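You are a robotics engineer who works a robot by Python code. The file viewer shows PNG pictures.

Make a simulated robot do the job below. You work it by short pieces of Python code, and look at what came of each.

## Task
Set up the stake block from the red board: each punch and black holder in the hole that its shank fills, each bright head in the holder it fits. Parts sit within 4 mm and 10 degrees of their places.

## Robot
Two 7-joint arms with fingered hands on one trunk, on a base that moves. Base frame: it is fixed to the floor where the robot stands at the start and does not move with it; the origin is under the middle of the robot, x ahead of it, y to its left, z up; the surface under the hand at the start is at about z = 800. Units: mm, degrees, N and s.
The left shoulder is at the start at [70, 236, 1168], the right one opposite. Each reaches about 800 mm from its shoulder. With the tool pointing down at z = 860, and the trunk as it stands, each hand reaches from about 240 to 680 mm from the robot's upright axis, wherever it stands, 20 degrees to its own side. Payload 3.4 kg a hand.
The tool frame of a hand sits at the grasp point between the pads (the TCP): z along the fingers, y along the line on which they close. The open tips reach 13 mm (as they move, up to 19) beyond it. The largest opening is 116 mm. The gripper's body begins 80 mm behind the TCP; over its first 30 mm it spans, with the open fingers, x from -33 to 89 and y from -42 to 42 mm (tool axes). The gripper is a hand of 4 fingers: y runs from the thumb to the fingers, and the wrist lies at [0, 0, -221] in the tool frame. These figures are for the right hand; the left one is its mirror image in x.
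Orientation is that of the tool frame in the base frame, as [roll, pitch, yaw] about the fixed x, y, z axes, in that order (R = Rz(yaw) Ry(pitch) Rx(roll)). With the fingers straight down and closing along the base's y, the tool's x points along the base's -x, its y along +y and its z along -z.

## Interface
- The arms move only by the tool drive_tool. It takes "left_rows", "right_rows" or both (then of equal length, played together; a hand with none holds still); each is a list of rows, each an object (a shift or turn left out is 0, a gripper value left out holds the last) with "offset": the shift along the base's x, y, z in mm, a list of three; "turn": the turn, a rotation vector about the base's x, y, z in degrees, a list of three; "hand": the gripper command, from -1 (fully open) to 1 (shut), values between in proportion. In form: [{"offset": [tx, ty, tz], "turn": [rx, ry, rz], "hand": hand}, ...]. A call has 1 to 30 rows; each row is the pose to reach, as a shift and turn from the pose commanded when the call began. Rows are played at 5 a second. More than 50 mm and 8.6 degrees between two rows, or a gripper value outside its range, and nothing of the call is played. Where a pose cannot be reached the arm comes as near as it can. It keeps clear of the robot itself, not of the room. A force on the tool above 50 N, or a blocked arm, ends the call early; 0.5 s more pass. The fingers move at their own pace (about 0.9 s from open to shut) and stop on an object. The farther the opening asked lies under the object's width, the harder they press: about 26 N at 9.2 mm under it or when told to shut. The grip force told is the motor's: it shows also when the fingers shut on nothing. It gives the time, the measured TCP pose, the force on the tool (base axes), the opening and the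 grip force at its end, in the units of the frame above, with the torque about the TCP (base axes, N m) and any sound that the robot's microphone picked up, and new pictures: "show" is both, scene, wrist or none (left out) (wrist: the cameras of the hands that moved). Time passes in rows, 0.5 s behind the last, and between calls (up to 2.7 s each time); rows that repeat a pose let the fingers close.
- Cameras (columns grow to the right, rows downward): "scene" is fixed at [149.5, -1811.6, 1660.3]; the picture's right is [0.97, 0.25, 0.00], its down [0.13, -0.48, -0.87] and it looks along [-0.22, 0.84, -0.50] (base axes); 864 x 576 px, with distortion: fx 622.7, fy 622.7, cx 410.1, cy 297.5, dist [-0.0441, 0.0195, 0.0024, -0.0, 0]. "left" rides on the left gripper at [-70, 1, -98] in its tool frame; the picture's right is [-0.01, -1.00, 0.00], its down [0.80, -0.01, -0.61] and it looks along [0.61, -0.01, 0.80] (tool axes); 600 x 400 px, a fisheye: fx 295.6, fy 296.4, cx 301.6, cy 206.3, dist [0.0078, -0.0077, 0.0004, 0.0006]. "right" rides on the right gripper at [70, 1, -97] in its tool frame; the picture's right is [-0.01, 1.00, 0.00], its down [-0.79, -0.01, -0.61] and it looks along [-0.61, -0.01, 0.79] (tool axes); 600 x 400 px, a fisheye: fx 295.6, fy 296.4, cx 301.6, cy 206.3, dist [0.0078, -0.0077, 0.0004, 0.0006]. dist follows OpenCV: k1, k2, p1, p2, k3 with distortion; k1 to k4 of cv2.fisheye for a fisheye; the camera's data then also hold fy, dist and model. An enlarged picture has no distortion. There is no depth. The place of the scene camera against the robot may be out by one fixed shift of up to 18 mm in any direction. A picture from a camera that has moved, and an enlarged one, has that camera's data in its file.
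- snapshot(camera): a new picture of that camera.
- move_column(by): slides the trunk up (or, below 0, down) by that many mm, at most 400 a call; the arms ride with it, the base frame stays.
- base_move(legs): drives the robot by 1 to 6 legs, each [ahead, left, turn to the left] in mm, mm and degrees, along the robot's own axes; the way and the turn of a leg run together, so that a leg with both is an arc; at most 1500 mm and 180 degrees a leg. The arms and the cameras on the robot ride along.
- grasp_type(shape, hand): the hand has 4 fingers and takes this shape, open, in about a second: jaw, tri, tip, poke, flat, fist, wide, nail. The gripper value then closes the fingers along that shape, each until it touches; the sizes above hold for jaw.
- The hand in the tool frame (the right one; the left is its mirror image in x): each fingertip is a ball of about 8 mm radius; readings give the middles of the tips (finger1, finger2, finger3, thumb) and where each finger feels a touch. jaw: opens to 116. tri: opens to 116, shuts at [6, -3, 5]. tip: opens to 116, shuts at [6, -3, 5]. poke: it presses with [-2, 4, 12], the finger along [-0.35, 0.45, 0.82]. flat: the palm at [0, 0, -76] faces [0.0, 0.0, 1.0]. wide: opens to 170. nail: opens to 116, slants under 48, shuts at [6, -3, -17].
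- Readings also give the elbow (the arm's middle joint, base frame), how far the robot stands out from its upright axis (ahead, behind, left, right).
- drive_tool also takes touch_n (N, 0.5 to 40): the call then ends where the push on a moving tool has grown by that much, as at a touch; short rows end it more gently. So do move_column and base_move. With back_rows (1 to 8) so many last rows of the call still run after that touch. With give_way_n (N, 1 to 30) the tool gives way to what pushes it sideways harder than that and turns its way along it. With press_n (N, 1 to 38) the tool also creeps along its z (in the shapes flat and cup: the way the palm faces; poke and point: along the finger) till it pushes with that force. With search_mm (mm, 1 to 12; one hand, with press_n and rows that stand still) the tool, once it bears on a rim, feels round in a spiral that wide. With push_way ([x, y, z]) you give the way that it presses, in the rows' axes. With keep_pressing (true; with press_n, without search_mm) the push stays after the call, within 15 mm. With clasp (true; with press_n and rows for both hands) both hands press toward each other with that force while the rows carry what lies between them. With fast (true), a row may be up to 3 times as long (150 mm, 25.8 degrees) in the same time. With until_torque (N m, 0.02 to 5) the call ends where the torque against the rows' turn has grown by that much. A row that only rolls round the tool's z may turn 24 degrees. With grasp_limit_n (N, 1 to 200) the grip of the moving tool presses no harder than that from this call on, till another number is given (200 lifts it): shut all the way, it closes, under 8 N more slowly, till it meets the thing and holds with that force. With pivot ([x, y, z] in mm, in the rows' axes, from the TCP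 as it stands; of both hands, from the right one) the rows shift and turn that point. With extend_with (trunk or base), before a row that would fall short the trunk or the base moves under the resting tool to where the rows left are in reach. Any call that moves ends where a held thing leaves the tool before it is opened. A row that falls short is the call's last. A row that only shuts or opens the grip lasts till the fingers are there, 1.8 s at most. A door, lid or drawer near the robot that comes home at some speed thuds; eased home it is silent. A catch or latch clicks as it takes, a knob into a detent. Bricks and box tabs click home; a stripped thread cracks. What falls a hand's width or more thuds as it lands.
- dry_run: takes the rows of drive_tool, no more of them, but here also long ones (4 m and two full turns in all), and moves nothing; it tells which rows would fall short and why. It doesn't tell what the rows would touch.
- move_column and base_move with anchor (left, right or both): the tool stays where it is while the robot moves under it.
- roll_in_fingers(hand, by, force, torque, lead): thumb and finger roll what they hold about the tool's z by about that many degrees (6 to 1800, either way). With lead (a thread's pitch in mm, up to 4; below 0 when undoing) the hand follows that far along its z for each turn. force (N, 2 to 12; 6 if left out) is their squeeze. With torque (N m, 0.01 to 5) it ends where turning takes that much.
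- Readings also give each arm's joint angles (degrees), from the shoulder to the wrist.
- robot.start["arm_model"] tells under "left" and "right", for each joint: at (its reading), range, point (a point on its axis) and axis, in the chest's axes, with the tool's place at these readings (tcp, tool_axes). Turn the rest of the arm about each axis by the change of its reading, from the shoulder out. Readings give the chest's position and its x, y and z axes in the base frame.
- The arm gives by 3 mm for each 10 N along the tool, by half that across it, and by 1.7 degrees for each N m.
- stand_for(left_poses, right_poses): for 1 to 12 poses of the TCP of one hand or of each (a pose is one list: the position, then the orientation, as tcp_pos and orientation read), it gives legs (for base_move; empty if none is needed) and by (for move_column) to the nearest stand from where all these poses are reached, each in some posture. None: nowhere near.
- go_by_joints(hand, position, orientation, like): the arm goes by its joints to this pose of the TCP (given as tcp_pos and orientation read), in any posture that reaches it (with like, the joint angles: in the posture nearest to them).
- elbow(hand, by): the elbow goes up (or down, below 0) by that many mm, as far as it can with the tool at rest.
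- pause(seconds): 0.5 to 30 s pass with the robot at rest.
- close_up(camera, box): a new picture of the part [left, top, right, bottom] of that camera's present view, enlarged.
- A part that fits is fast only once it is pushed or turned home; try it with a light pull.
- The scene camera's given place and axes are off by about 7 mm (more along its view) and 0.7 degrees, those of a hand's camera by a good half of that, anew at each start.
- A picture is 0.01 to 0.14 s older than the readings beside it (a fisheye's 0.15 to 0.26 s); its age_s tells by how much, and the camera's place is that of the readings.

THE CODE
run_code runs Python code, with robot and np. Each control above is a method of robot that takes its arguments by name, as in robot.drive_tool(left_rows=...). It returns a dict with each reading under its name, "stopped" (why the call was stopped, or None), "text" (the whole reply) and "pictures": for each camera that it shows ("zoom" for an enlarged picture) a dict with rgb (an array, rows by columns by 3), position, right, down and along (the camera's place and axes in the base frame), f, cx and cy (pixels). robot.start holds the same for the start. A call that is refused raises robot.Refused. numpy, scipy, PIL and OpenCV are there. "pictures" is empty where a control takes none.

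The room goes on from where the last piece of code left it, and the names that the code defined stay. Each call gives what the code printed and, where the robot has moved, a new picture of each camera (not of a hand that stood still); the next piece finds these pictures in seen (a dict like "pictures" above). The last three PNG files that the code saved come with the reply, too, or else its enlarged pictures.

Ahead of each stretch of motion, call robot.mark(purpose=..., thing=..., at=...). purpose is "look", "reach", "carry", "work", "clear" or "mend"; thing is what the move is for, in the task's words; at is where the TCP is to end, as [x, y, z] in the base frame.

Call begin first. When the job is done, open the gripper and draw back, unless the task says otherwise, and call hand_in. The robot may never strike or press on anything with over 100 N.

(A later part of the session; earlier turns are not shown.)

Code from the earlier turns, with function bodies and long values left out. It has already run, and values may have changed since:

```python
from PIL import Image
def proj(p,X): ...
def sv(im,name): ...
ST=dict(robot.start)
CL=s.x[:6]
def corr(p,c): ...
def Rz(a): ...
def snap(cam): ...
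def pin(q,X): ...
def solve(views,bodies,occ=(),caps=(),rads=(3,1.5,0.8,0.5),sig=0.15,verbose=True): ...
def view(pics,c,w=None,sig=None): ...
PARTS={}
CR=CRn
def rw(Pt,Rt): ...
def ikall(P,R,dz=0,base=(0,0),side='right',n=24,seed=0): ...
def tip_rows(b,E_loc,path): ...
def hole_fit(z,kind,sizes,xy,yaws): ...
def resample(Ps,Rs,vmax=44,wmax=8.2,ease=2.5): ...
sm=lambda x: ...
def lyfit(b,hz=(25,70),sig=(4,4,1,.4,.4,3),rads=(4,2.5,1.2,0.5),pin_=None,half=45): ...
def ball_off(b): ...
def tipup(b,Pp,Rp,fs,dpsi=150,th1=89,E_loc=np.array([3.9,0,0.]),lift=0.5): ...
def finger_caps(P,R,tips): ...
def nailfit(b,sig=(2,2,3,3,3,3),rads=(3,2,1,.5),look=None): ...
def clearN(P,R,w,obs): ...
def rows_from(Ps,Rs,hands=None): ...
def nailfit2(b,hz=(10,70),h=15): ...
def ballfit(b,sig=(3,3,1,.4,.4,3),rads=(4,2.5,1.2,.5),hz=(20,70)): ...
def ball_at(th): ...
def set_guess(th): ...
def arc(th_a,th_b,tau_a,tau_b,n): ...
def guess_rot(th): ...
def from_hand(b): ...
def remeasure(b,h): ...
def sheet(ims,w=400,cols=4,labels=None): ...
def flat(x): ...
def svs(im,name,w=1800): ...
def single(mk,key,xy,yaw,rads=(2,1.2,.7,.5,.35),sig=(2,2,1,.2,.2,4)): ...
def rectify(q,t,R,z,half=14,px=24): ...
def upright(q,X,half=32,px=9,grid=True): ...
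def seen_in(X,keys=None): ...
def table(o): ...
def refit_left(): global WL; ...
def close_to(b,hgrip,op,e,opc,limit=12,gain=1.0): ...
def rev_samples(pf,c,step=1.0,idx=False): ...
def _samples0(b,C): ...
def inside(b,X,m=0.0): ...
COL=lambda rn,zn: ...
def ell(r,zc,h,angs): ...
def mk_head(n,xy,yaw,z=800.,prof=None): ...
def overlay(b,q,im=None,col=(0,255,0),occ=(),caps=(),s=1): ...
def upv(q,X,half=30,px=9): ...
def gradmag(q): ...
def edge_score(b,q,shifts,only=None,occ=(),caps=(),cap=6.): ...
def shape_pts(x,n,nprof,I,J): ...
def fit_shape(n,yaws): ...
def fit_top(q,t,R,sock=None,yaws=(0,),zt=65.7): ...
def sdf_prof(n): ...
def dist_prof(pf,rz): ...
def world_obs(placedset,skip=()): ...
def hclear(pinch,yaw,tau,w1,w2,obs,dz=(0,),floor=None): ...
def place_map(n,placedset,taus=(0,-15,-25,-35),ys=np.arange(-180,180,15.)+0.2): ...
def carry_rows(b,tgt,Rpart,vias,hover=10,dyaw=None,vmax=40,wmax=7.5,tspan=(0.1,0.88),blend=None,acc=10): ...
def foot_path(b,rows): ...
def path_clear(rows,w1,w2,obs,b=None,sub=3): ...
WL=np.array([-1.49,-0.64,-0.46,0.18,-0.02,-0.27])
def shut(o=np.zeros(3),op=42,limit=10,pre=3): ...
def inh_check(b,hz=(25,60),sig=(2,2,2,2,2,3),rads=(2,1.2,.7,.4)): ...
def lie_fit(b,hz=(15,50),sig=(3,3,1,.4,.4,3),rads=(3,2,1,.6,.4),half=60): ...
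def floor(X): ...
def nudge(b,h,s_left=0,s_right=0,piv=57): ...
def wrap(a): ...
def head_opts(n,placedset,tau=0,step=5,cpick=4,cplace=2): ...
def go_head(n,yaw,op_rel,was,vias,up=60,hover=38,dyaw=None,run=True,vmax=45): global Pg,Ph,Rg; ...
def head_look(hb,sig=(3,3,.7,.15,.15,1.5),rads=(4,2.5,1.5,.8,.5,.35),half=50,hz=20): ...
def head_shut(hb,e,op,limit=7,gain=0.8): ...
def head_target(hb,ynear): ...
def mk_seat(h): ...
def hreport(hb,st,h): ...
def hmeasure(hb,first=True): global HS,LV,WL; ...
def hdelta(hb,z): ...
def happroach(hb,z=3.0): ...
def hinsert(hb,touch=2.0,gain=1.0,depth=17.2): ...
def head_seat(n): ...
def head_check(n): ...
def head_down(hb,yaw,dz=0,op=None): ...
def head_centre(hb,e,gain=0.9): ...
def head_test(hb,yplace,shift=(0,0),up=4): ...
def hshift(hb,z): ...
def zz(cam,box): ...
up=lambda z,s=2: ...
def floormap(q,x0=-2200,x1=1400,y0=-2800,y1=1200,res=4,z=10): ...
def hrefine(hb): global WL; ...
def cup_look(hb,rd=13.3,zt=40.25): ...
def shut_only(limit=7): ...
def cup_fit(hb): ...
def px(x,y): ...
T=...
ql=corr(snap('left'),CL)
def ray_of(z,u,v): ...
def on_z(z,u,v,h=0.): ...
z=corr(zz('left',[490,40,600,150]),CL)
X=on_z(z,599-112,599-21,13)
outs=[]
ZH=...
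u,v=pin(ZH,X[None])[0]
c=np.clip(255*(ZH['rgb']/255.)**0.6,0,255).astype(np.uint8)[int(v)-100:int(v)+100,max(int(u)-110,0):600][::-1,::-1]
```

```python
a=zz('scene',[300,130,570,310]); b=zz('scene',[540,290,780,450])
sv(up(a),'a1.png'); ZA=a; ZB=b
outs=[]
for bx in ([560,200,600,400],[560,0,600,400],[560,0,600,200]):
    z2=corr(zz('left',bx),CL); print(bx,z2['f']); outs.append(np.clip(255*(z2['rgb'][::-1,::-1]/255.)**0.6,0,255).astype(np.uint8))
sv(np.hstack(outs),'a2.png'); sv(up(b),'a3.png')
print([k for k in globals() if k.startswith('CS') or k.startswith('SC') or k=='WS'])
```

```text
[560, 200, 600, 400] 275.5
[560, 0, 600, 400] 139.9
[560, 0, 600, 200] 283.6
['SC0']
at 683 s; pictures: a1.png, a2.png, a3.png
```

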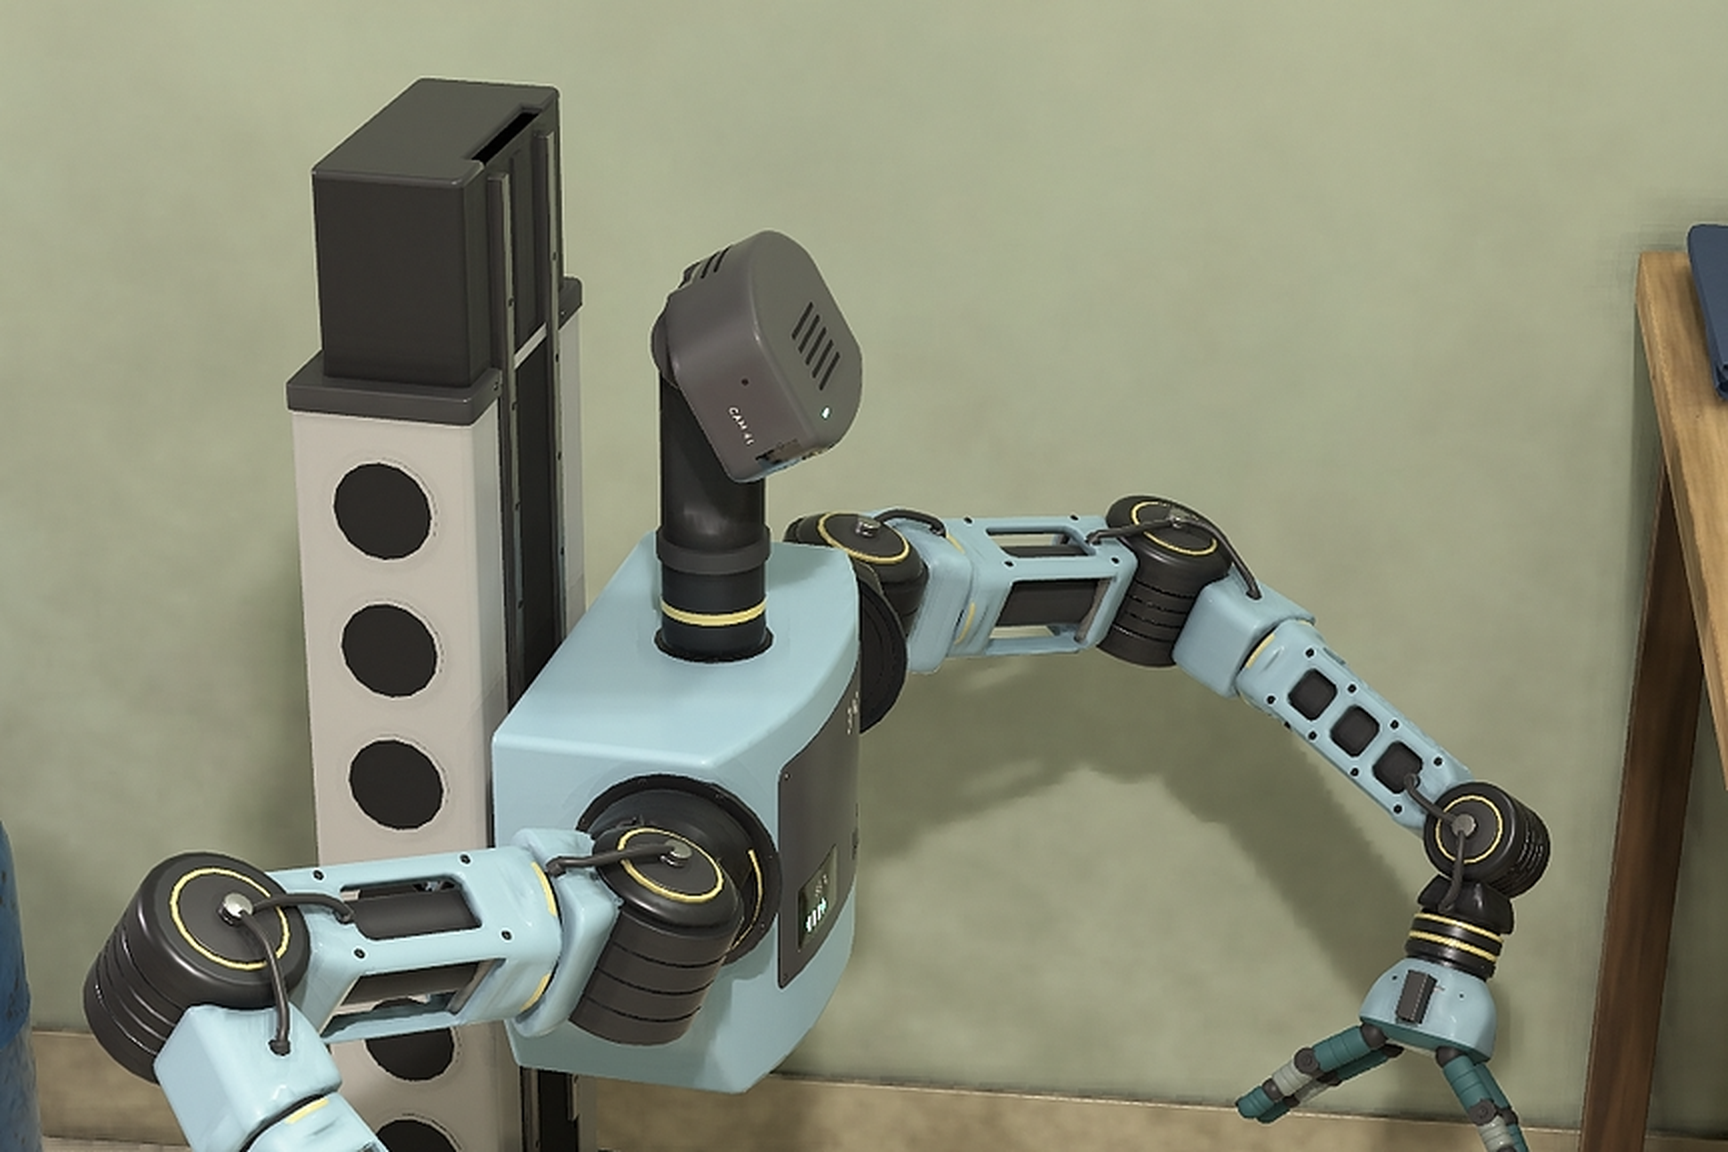

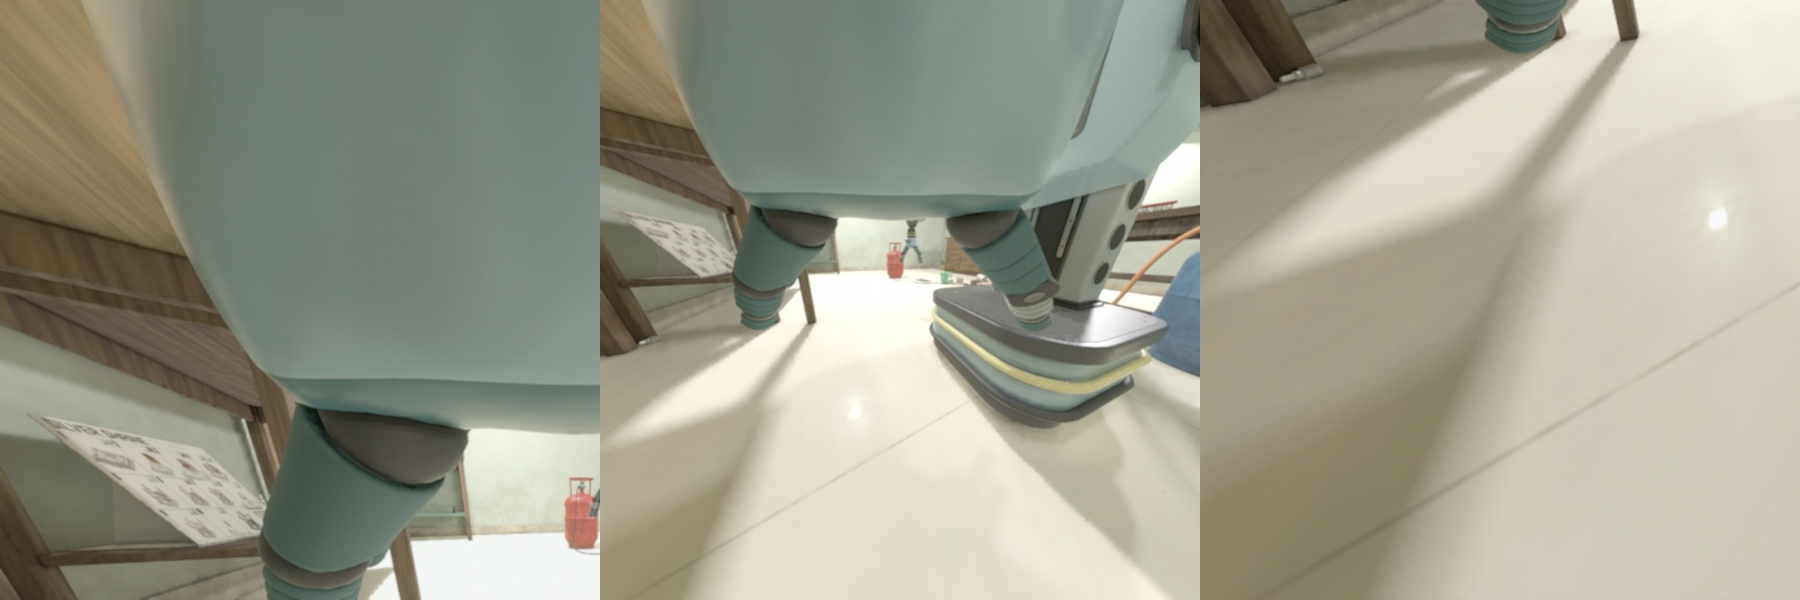

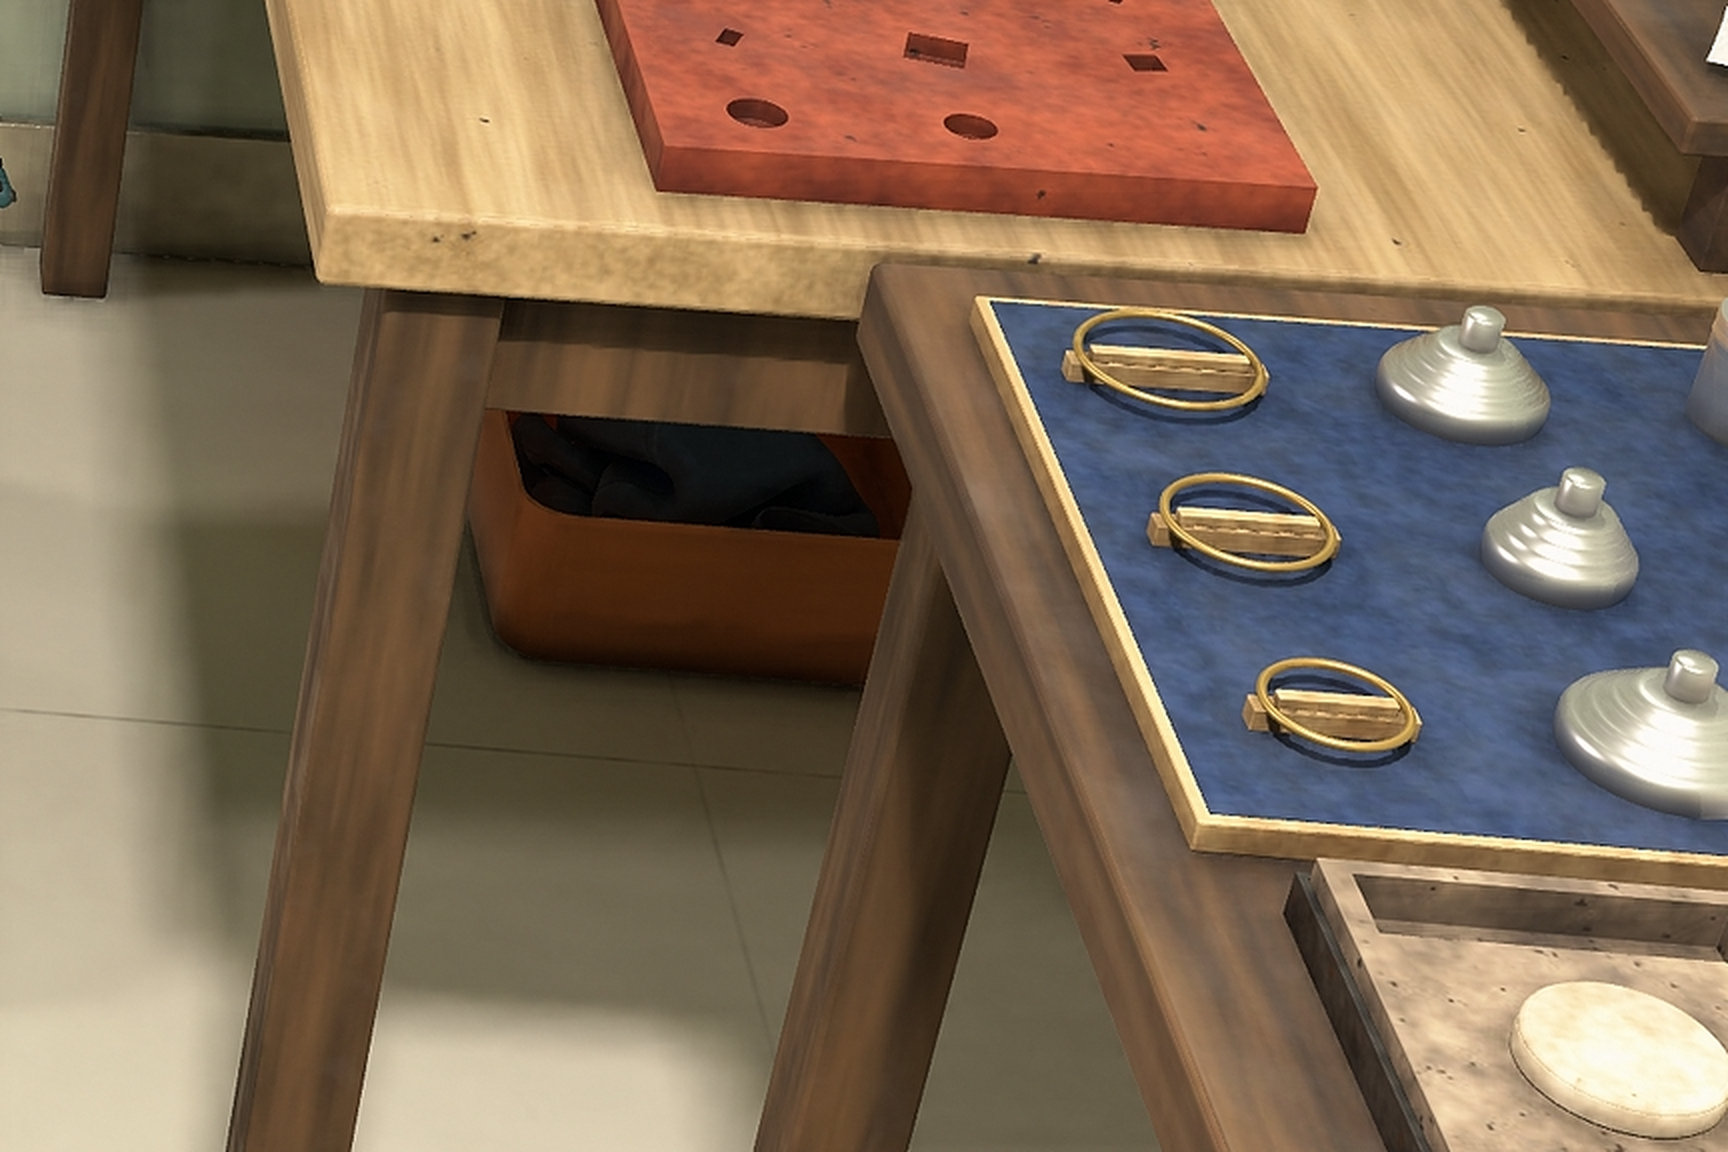

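```python
def on_y(z,u,v,y):
    C,d=ray_of(z,u,v); return C+d*(y-C[1])/d[1]
ch=np.array(ST['chest position']); print('chest',ch,ST['robot x, y, heading'],ST['left_elbow'],ST['right_elbow'])
A=lambda u,v,dy:(on_y(ZA,u/2-.25,v/2-.25,ch[1]+dy)-ch).round(0)
print('r shoulder hub',A(660,935,-236),' l elbow',on_y(ZA,1165/2,580/2,ST['left_elbow'][1]).round(0),' r elbow',on_y(ZA,195/2,965/2,ST['right_elbow'][1]).round(0))
print('neck base',A(714,640,0),'neck l/r',A(660,590,0),A(766,590,0))
for dy in (-40,0,40,60): print(dy,'head top',A(770,232,dy),'front',A(862,365,dy),'low',A(735,478,dy),'back',A(652,340,dy))
for dy in (-150,-160,-170): print(dy,'chest top rear',A(496,738,dy),'front',A(782,755,dy),'bottom',A(520,1070,dy),A(745,1090,dy))
for dy in (-90,-100,-110): print(dy,'col',A(290,385,dy),A(480,400,dy),'top',A(315,172,dy+10),A(470,185,dy+10))
for dy in (90,100,110): print(dy,'col far',A(582,280,dy),'top',A(420,80,dy-10),A(560,90,dy-10))
B=lambda u,v,h:on_z(ZB,u/2-.25,v/2-.25,h).round(0)
print('board corner',B(662,148,819.5),'table corner',B(325,212,800),B(1035,255,800))
print('leg far-left foot',B(42,292,0),B(106,296,0),'box foot',B(500,655,0),B(860,688,0),B(470,520,0))
for yy in (-335,-325,-315): print(yy,'rail bottom',on_y(ZB,490/2,408/2,yy).round(0),'leg top',on_y(ZB,382/2,292/2,yy).round(0),on_y(ZB,502/2,298/2,yy).round(0))
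print('top underside',on_y(ZB,316/2,282/2,-358).round(0))
z=zz('scene',[540,480,690,576]); sv(z['rgb'],'a1.png'); ZC=z
```

```text
chest [-444.8  237.7  661.7] [-444.2, 238.2, -0.3] [-207.1, 685.9, 609.7] [-541.8, -206.2, 726.2]
r shoulder hub [  92. -236.   -4.]  l elbow [-183.  686.  601.]  r elbow [-535. -206.  723.]
neck base [60. -0. 64.] neck l/r [28. -0. 92.] [91. -0. 99.]
-40 head top [102. -40. 325.] front [154. -40. 254.] low [ 83. -40. 182.] back [ 35. -40. 258.]
0 head top [ 92.  -0. 311.] front [145.  -0. 240.] low [ 73.  -0. 166.] back [ 24.  -0. 243.]
40 head top [ 82.  40. 298.] front [136.  40. 225.] low [ 62.  40. 149.] back [ 13.  40. 228.]
60 head top [ 77.  60. 291.] front [132.  60. 217.] low [ 57.  60. 141.] back [  8.  60. 221.]
-150 chest top rear [ -26. -150.   60.] front [ 138. -150.   69.] bottom [ -17. -150. -152.] [ 118. -150. -146.]
-160 chest top rear [ -22. -160.   64.] front [ 140. -160.   74.] bottom [ -14. -160. -146.] [ 121. -160. -140.]
-170 chest top rear [ -19. -170.   69.] front [ 143. -170.   79.] bottom [ -10. -170. -140.] [ 123. -170. -134.]
-90 col [-159.  -90.  232.] [-49. -90. 233.] top [-142.  -80.  350.] [-54. -80. 350.]
-100 col [-155. -100.  235.] [ -45. -100.  237.] top [-138.  -90.  354.] [-51. -90. 353.]
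-110 col [-151. -110.  239.] [ -42. -110.  241.] top [-134. -100.  357.] [ -47. -100.  357.]
90 col far [-43.  90. 243.] top [-135.   80.  357.] [-51.  80. 357.]
100 col far [-46. 100. 239.] top [-138.   90.  354.] [-54.  90. 354.]
110 col far [-49. 110. 236.] top [-142.  100.  351.] [-57. 100. 351.]
board corner [ 360. -319.  820.] table corner [ 243. -364.  800.] [ 493. -328.  800.]
leg far-left foot [142. 825.   0.] [185. 831.   0.] box foot [442. 484.   0.] [653. 506.   0.] [426. 624.   0.]
-335 rail bottom [ 317. -335.  706.] leg top [ 270. -335.  751.] [ 313. -335.  755.]
-325 rail bottom [ 318. -325.  699.] leg top [ 271. -325.  745.] [ 315. -325.  749.]
-315 rail bottom [ 319. -315.  693.] leg top [ 272. -315.  739.] [ 316. -315.  743.]
top underside [ 244. -358.  766.]
at 683 s; pictures: a1.png
```

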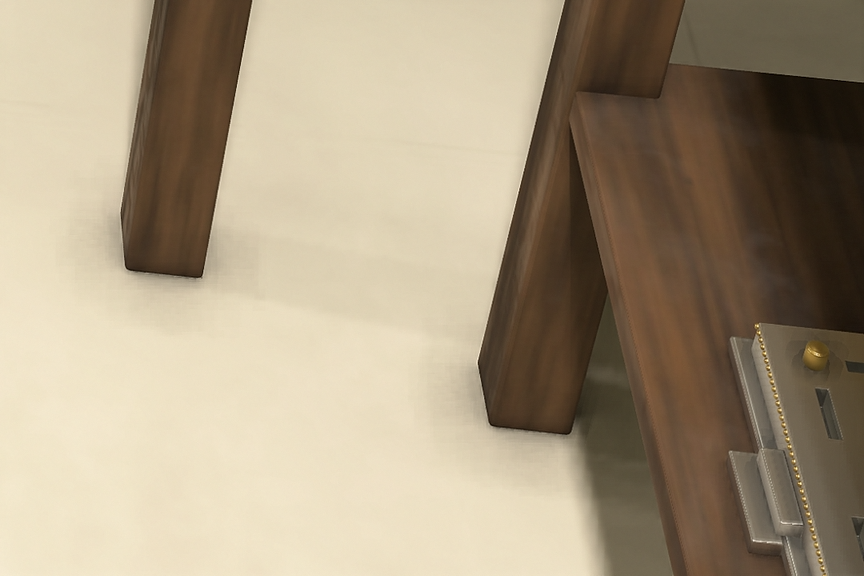

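```python
import types
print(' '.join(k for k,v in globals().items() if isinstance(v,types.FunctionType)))
C_=lambda u,v,h:on_z(ZC,u,v,h).round(0)
print('work leg',C_(126,270,0),C_(203,277,0),C_(121,215,0),' 2nd leg',C_(490,426,0),C_(571,434,0),C_(478,365,0))
print('shelf top at leg',on_y(ZC,578,93,C_(490,426,0)[1]).round(0),'bottom',on_y(ZC,570,122,C_(490,426,0)[1]).round(0))
print(robot.start['arm_model']['left'])
print(CL,CR,WL)
```

```text
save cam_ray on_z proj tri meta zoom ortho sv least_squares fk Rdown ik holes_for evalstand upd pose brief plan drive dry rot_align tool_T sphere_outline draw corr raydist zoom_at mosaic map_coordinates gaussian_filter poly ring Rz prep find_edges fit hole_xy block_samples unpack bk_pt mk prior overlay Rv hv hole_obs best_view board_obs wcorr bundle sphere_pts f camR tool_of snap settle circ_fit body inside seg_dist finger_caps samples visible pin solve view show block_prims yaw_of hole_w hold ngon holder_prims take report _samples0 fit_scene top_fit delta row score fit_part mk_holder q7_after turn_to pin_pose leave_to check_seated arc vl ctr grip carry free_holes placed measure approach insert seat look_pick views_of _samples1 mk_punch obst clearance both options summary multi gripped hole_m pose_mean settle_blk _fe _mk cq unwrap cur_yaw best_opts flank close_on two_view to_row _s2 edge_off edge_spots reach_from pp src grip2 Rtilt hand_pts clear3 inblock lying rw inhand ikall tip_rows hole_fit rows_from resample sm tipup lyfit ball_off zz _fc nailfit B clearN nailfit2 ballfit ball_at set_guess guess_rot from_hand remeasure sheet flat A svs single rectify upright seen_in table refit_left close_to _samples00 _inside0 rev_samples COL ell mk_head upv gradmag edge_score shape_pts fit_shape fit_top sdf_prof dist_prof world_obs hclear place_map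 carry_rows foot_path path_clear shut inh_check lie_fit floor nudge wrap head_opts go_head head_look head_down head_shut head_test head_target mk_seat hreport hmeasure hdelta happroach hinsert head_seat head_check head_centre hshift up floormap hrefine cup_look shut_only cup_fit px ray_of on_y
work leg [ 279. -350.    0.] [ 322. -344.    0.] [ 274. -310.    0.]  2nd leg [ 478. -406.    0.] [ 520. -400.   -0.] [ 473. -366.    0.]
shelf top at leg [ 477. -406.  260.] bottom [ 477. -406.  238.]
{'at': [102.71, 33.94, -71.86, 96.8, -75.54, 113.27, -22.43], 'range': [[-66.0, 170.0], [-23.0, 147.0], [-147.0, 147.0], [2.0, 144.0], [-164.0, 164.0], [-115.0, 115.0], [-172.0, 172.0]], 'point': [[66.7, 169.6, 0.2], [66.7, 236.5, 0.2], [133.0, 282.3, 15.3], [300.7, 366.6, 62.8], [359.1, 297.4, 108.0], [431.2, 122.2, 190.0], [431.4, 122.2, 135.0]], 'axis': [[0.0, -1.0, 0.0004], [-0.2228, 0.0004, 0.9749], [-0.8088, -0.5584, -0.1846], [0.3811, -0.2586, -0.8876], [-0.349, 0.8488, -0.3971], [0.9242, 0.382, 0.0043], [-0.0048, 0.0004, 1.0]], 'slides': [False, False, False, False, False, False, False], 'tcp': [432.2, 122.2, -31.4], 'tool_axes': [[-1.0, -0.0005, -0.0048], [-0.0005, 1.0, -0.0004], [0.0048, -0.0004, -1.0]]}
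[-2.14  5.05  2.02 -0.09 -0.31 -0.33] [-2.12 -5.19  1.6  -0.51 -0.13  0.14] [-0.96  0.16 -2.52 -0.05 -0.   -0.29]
at 683 s; pictures: none, as the robot has not moved
```

```python
ZD=zz('scene',[315,300,495,420]); sv(up(ZD),'a1.png')
ZE=corr(zz('left',[0,0,260,260]),CL); sv(up(ZE)[::-1,::-1],'a2.png')
ZF=corr(zz('left',[440,130,520,210]),CL); sv(up(ZF)[::-1,::-1],'a3.png')
```

```text
at 683 s; pictures: a1.png, a2.png, a3.png
```

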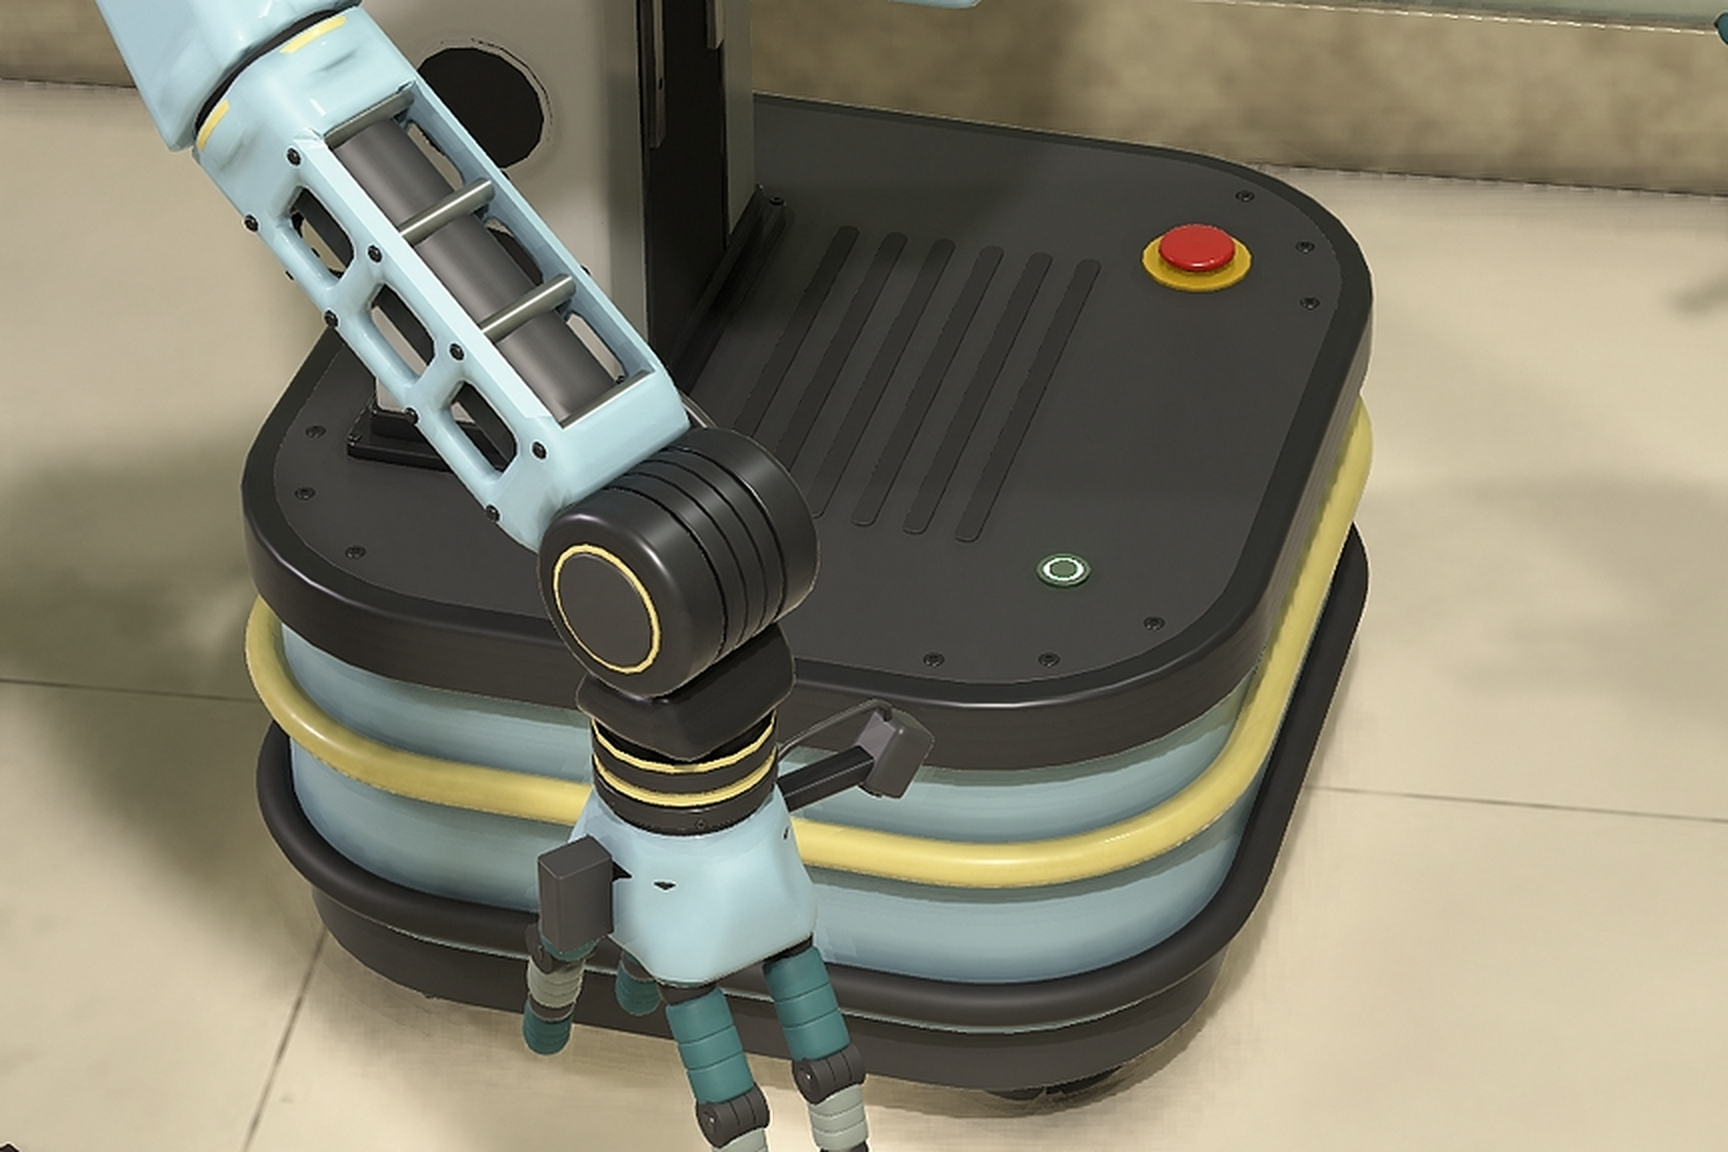

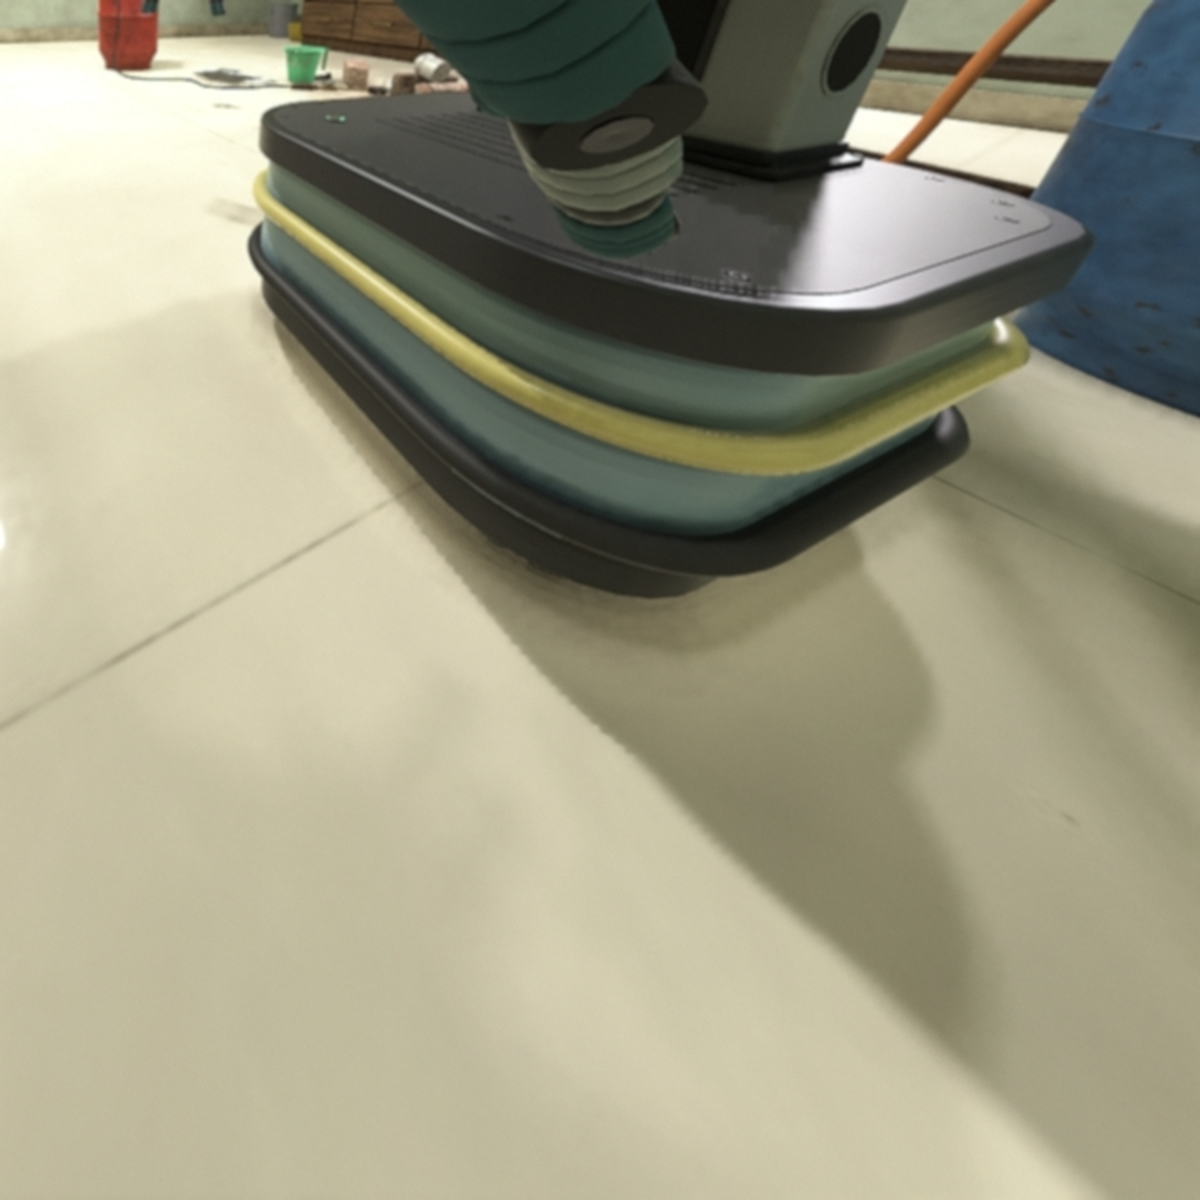

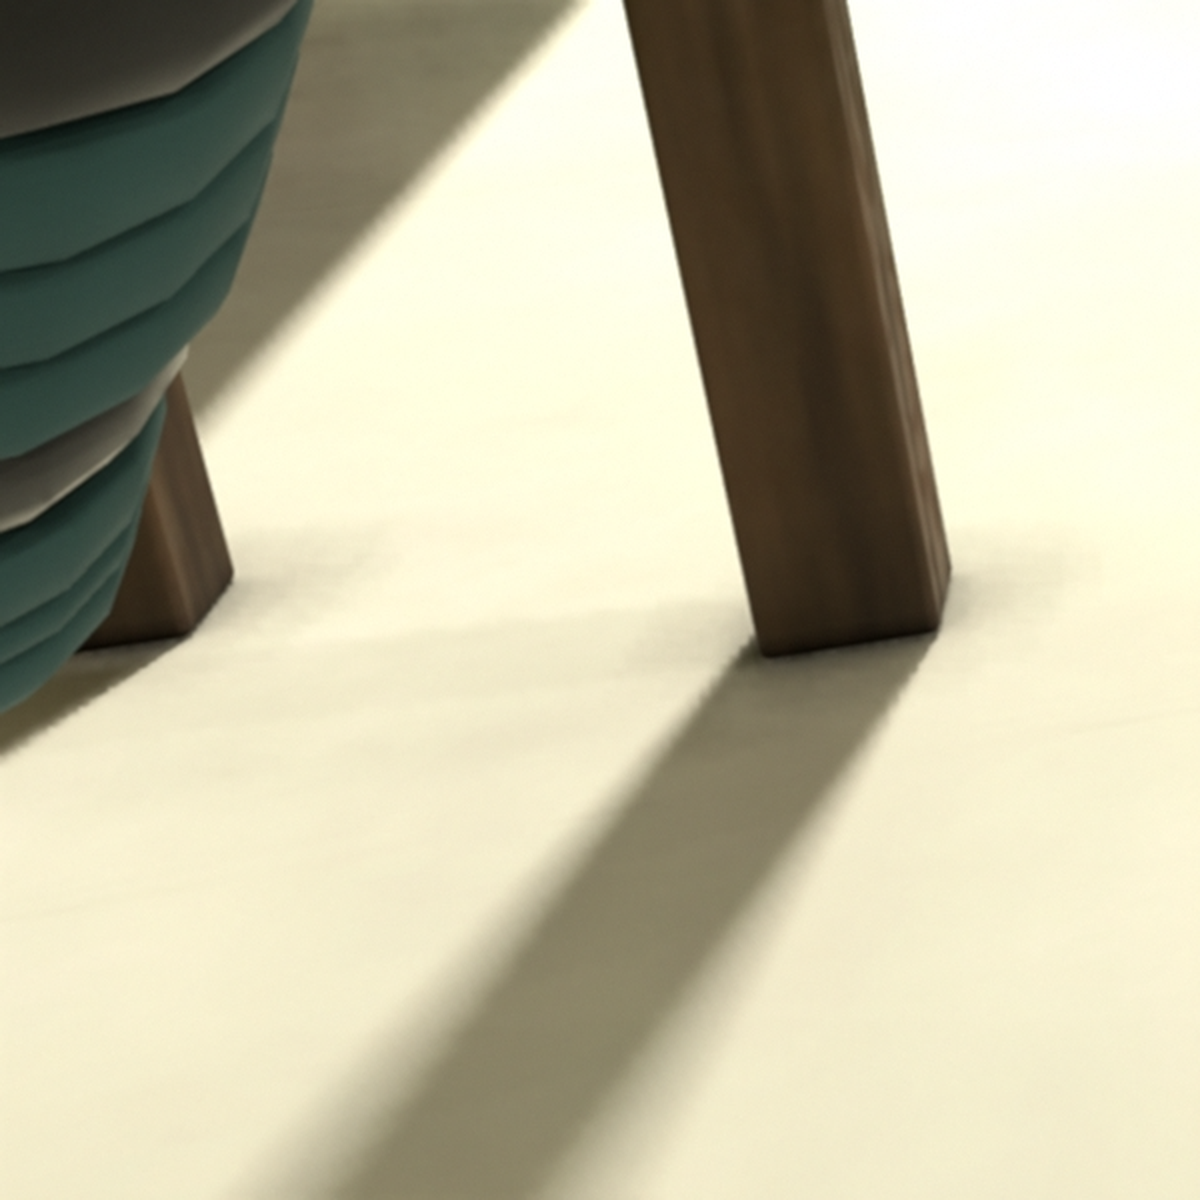

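```python
D_=lambda u,v,h:(on_z(ZD,u/2-.25,v/2-.25,h)-[-444.2,238.2,0]).round(0)[:2]
for h in (230,240,250,260,270):
    print(h,'near',D_(934,660,h),D_(1049,660,h),D_(1154,623,h),'far',D_(1310,303,h),D_(1305,247,h),D_(1245,196,h),'rear',D_(315,432,h),D_(305,493,h),D_(355,552,h))
h=250
print('cover',[tuple(D_(u,v,h)) for u,v in ((850,685),(1000,703),(1150,688),(1255,620),(1310,475),(1368,290),(1335,210),(1200,155),(900,112),(245,490),(300,580),(450,618))])
for h in (150,160,170): print(h,'yellow',[tuple(D_(u,v,h)) for u,v in ((560,800),(1000,865),(1150,835),(1250,735),(1310,560),(1360,430),(262,640),(330,745))])
TO=np.array([192,9.,0]); TR=Rz(6.33)
def uvz(X): return (np.array(X,float)-TO)@TR
def xyz(U): return np.array(U,float)@TR.T+TO
F_=lambda u,v:uvz(on_z(ZF,599.25-u/2,599.25-v/2,0)).round(0)
print('leg',F_(762,655),F_(938,630),F_(952,572),'2nd',F_(190,636),F_(233,575))
print('head',uvz(X).round(0),'rear legs',[uvz(p).round(0) for p in ([909.64,-240.98,0],[906.62,-277.7,0],[920.09,-369.37,0])],'far-left leg',uvz([132,835,0]).round(0),'box',uvz([432,490,0]).round(0))
print(ZF['position'])
```

```text
230 near [ 111. -184.] [ 155. -172.] [ 190. -137.] far [204. 110.] [193. 154.] [159. 188.] rear [-183.  -95.] [-172. -139.] [-137. -173.]
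240 near [ 114. -197.] [ 158. -185.] [ 193. -151.] far [207.  95.] [196. 138.] [162. 173.] rear [-177. -109.] [-166. -152.] [-132. -186.]
250 near [ 118. -210.] [ 161. -199.] [ 196. -164.] far [210.  79.] [199. 123.] [165. 157.] rear [-172. -122.] [-161. -165.] [-127. -199.]
260 near [ 121. -223.] [ 164. -212.] [ 199. -177.] far [212.  64.] [202. 107.] [168. 142.] rear [-166. -136.] [-155. -179.] [-122. -212.]
270 near [ 124. -236.] [ 168. -225.] [ 202. -191.] far [215.  49.] [204.  92.] [171. 126.] rear [-161. -150.] [-150. -192.] [-117. -226.]
cover [(np.float64(90.0), np.float64(-234.0)), (np.float64(150.0), np.float64(-231.0)), (np.float64(204.0), np.float64(-206.0)), (np.float64(234.0), np.float64(-152.0)), (np.float64(236.0), np.float64(-48.0)), (np.float64(232.0), np.float64(96.0)), (np.float64(206.0), np.float64(156.0)), (np.float64(138.0), np.float64(186.0)), (np.float64(-2.0), np.float64(187.0)), (np.float64(-185.0), np.float64(-170.0)), (np.float64(-142.0), np.float64(-223.0)), (np.float64(-76.0), np.float64(-232.0))]
150 yellow [(np.float64(-40.0), np.float64(-211.0)), (np.float64(144.0), np.float64(-206.0)), (np.float64(198.0), np.float64(-172.0)), (np.float64(224.0), np.float64(-96.0)), (np.float64(223.0), np.float64(31.0)), (np.float64(225.0), np.float64(135.0)), (np.float64(-195.0), np.float64(-139.0)), (np.float64(-143.0), np.float64(-200.0))]
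160 yellow [(np.float64(-36.0), np.float64(-223.0)), (np.float64(147.0), np.float64(-218.0)), (np.float64(201.0), np.float64(-184.0)), (np.float64(226.0), np.float64(-109.0)), (np.float64(225.0), np.float64(18.0)), (np.float64(227.0), np.float64(120.0)), (np.float64(-190.0), np.float64(-151.0)), (np.float64(-138.0), np.float64(-212.0))]
170 yellow [(np.float64(-31.0), np.float64(-235.0)), (np.float64(150.0), np.float64(-230.0)), (np.float64(203.0), np.float64(-197.0)), (np.float64(228.0), np.float64(-122.0)), (np.float64(228.0), np.float64(4.0)), (np.float64(230.0), np.float64(106.0)), (np.float64(-185.0), np.float64(-164.0)), (np.float64(-133.0), np.float64(-224.0))]
leg [  80. -335.    0.] [  36. -333.    0.] [  36. -375.    0.] 2nd [ 229. -412.    0.] [ 231. -455.    0.]
head [ 661. -391.   13.] rear legs [array([ 686., -328.,    0.]), array([ 679., -364.,    0.]), array([ 682., -456.,    0.])] far-left leg [ 31. 828.   0.] box [292. 452.   0.]
[ 35.02 521.27 373.31]
at 683 s; pictures: none, as the robot has not moved
```

```python
ZG=corr(zz('left',[580,95,600,215]),CL); ZH=corr(zz('left',[585,105,600,205]),CL)
a=PARTS['hA']; a['zmin']=None; a['zc']=33
def lay(b,c,az):
    u=np.array([np.cos(np.radians(az)),np.sin(np.radians(az)),0]); x=np.array([0,0,1.]); b['R']=np.c_[x,np.cross(u,x),u]; b['t']=np.array(c,float)-u*33
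c0=on_z(ZH,599-108,599-284,13); f0=on_z(ZH,599-0,599-318,13); print(uvz(c0),uvz(f0),np.linalg.norm(c0-f0))
az=np.degrees(np.arctan2(*(c0-f0)[1::-1])); print(az)
lay(a,c0,az); a['sig']=np.array([10,10,.3,.1,.1,15]); a['piv']=33
v=view([zz('left',[585,105,600,205]),zz('left',[580,95,600,215])],CL); solve([v],[a],rads=(3,2,1.2,.8))
print(uvz(a['t']),uvz(a['t']+a['R'][:,2]*33),uvz(a['t']+a['R'][:,2]*43),a['sd'])
g=lambda im:np.clip(255*(im/255.)**0.6,0,255).astype(np.uint8)
im=g(overlay(a,v['q'][1],s=2))[::-1,::-1][200:400,0:220]; sv(np.array(Image.fromarray(im).resize((1100,1000),Image.LANCZOS)),'a1.png')
ZI=corr(zz('left',[560,0,600,200]),CL); im=g(ZI['rgb'])[::-1,::-1][0:150,0:200]; sv(np.array(Image.fromarray(im).resize((1200,900),Image.LANCZOS)),'a2.png')
```

```text
[ 659.61 -407.32   13.  ] [ 677.19 -378.25   13.  ] 33.974799413127
-114.83510894535269
v0/part n143 med0.12 in79%
[ 678.28 -377.72   13.12] [ 661.37 -406.06   13.17] [ 656.25 -414.65   13.18] [0.63 0.61 0.26 0.09 0.1  0.33]
at 683 s; pictures: a1.png, a2.png
```

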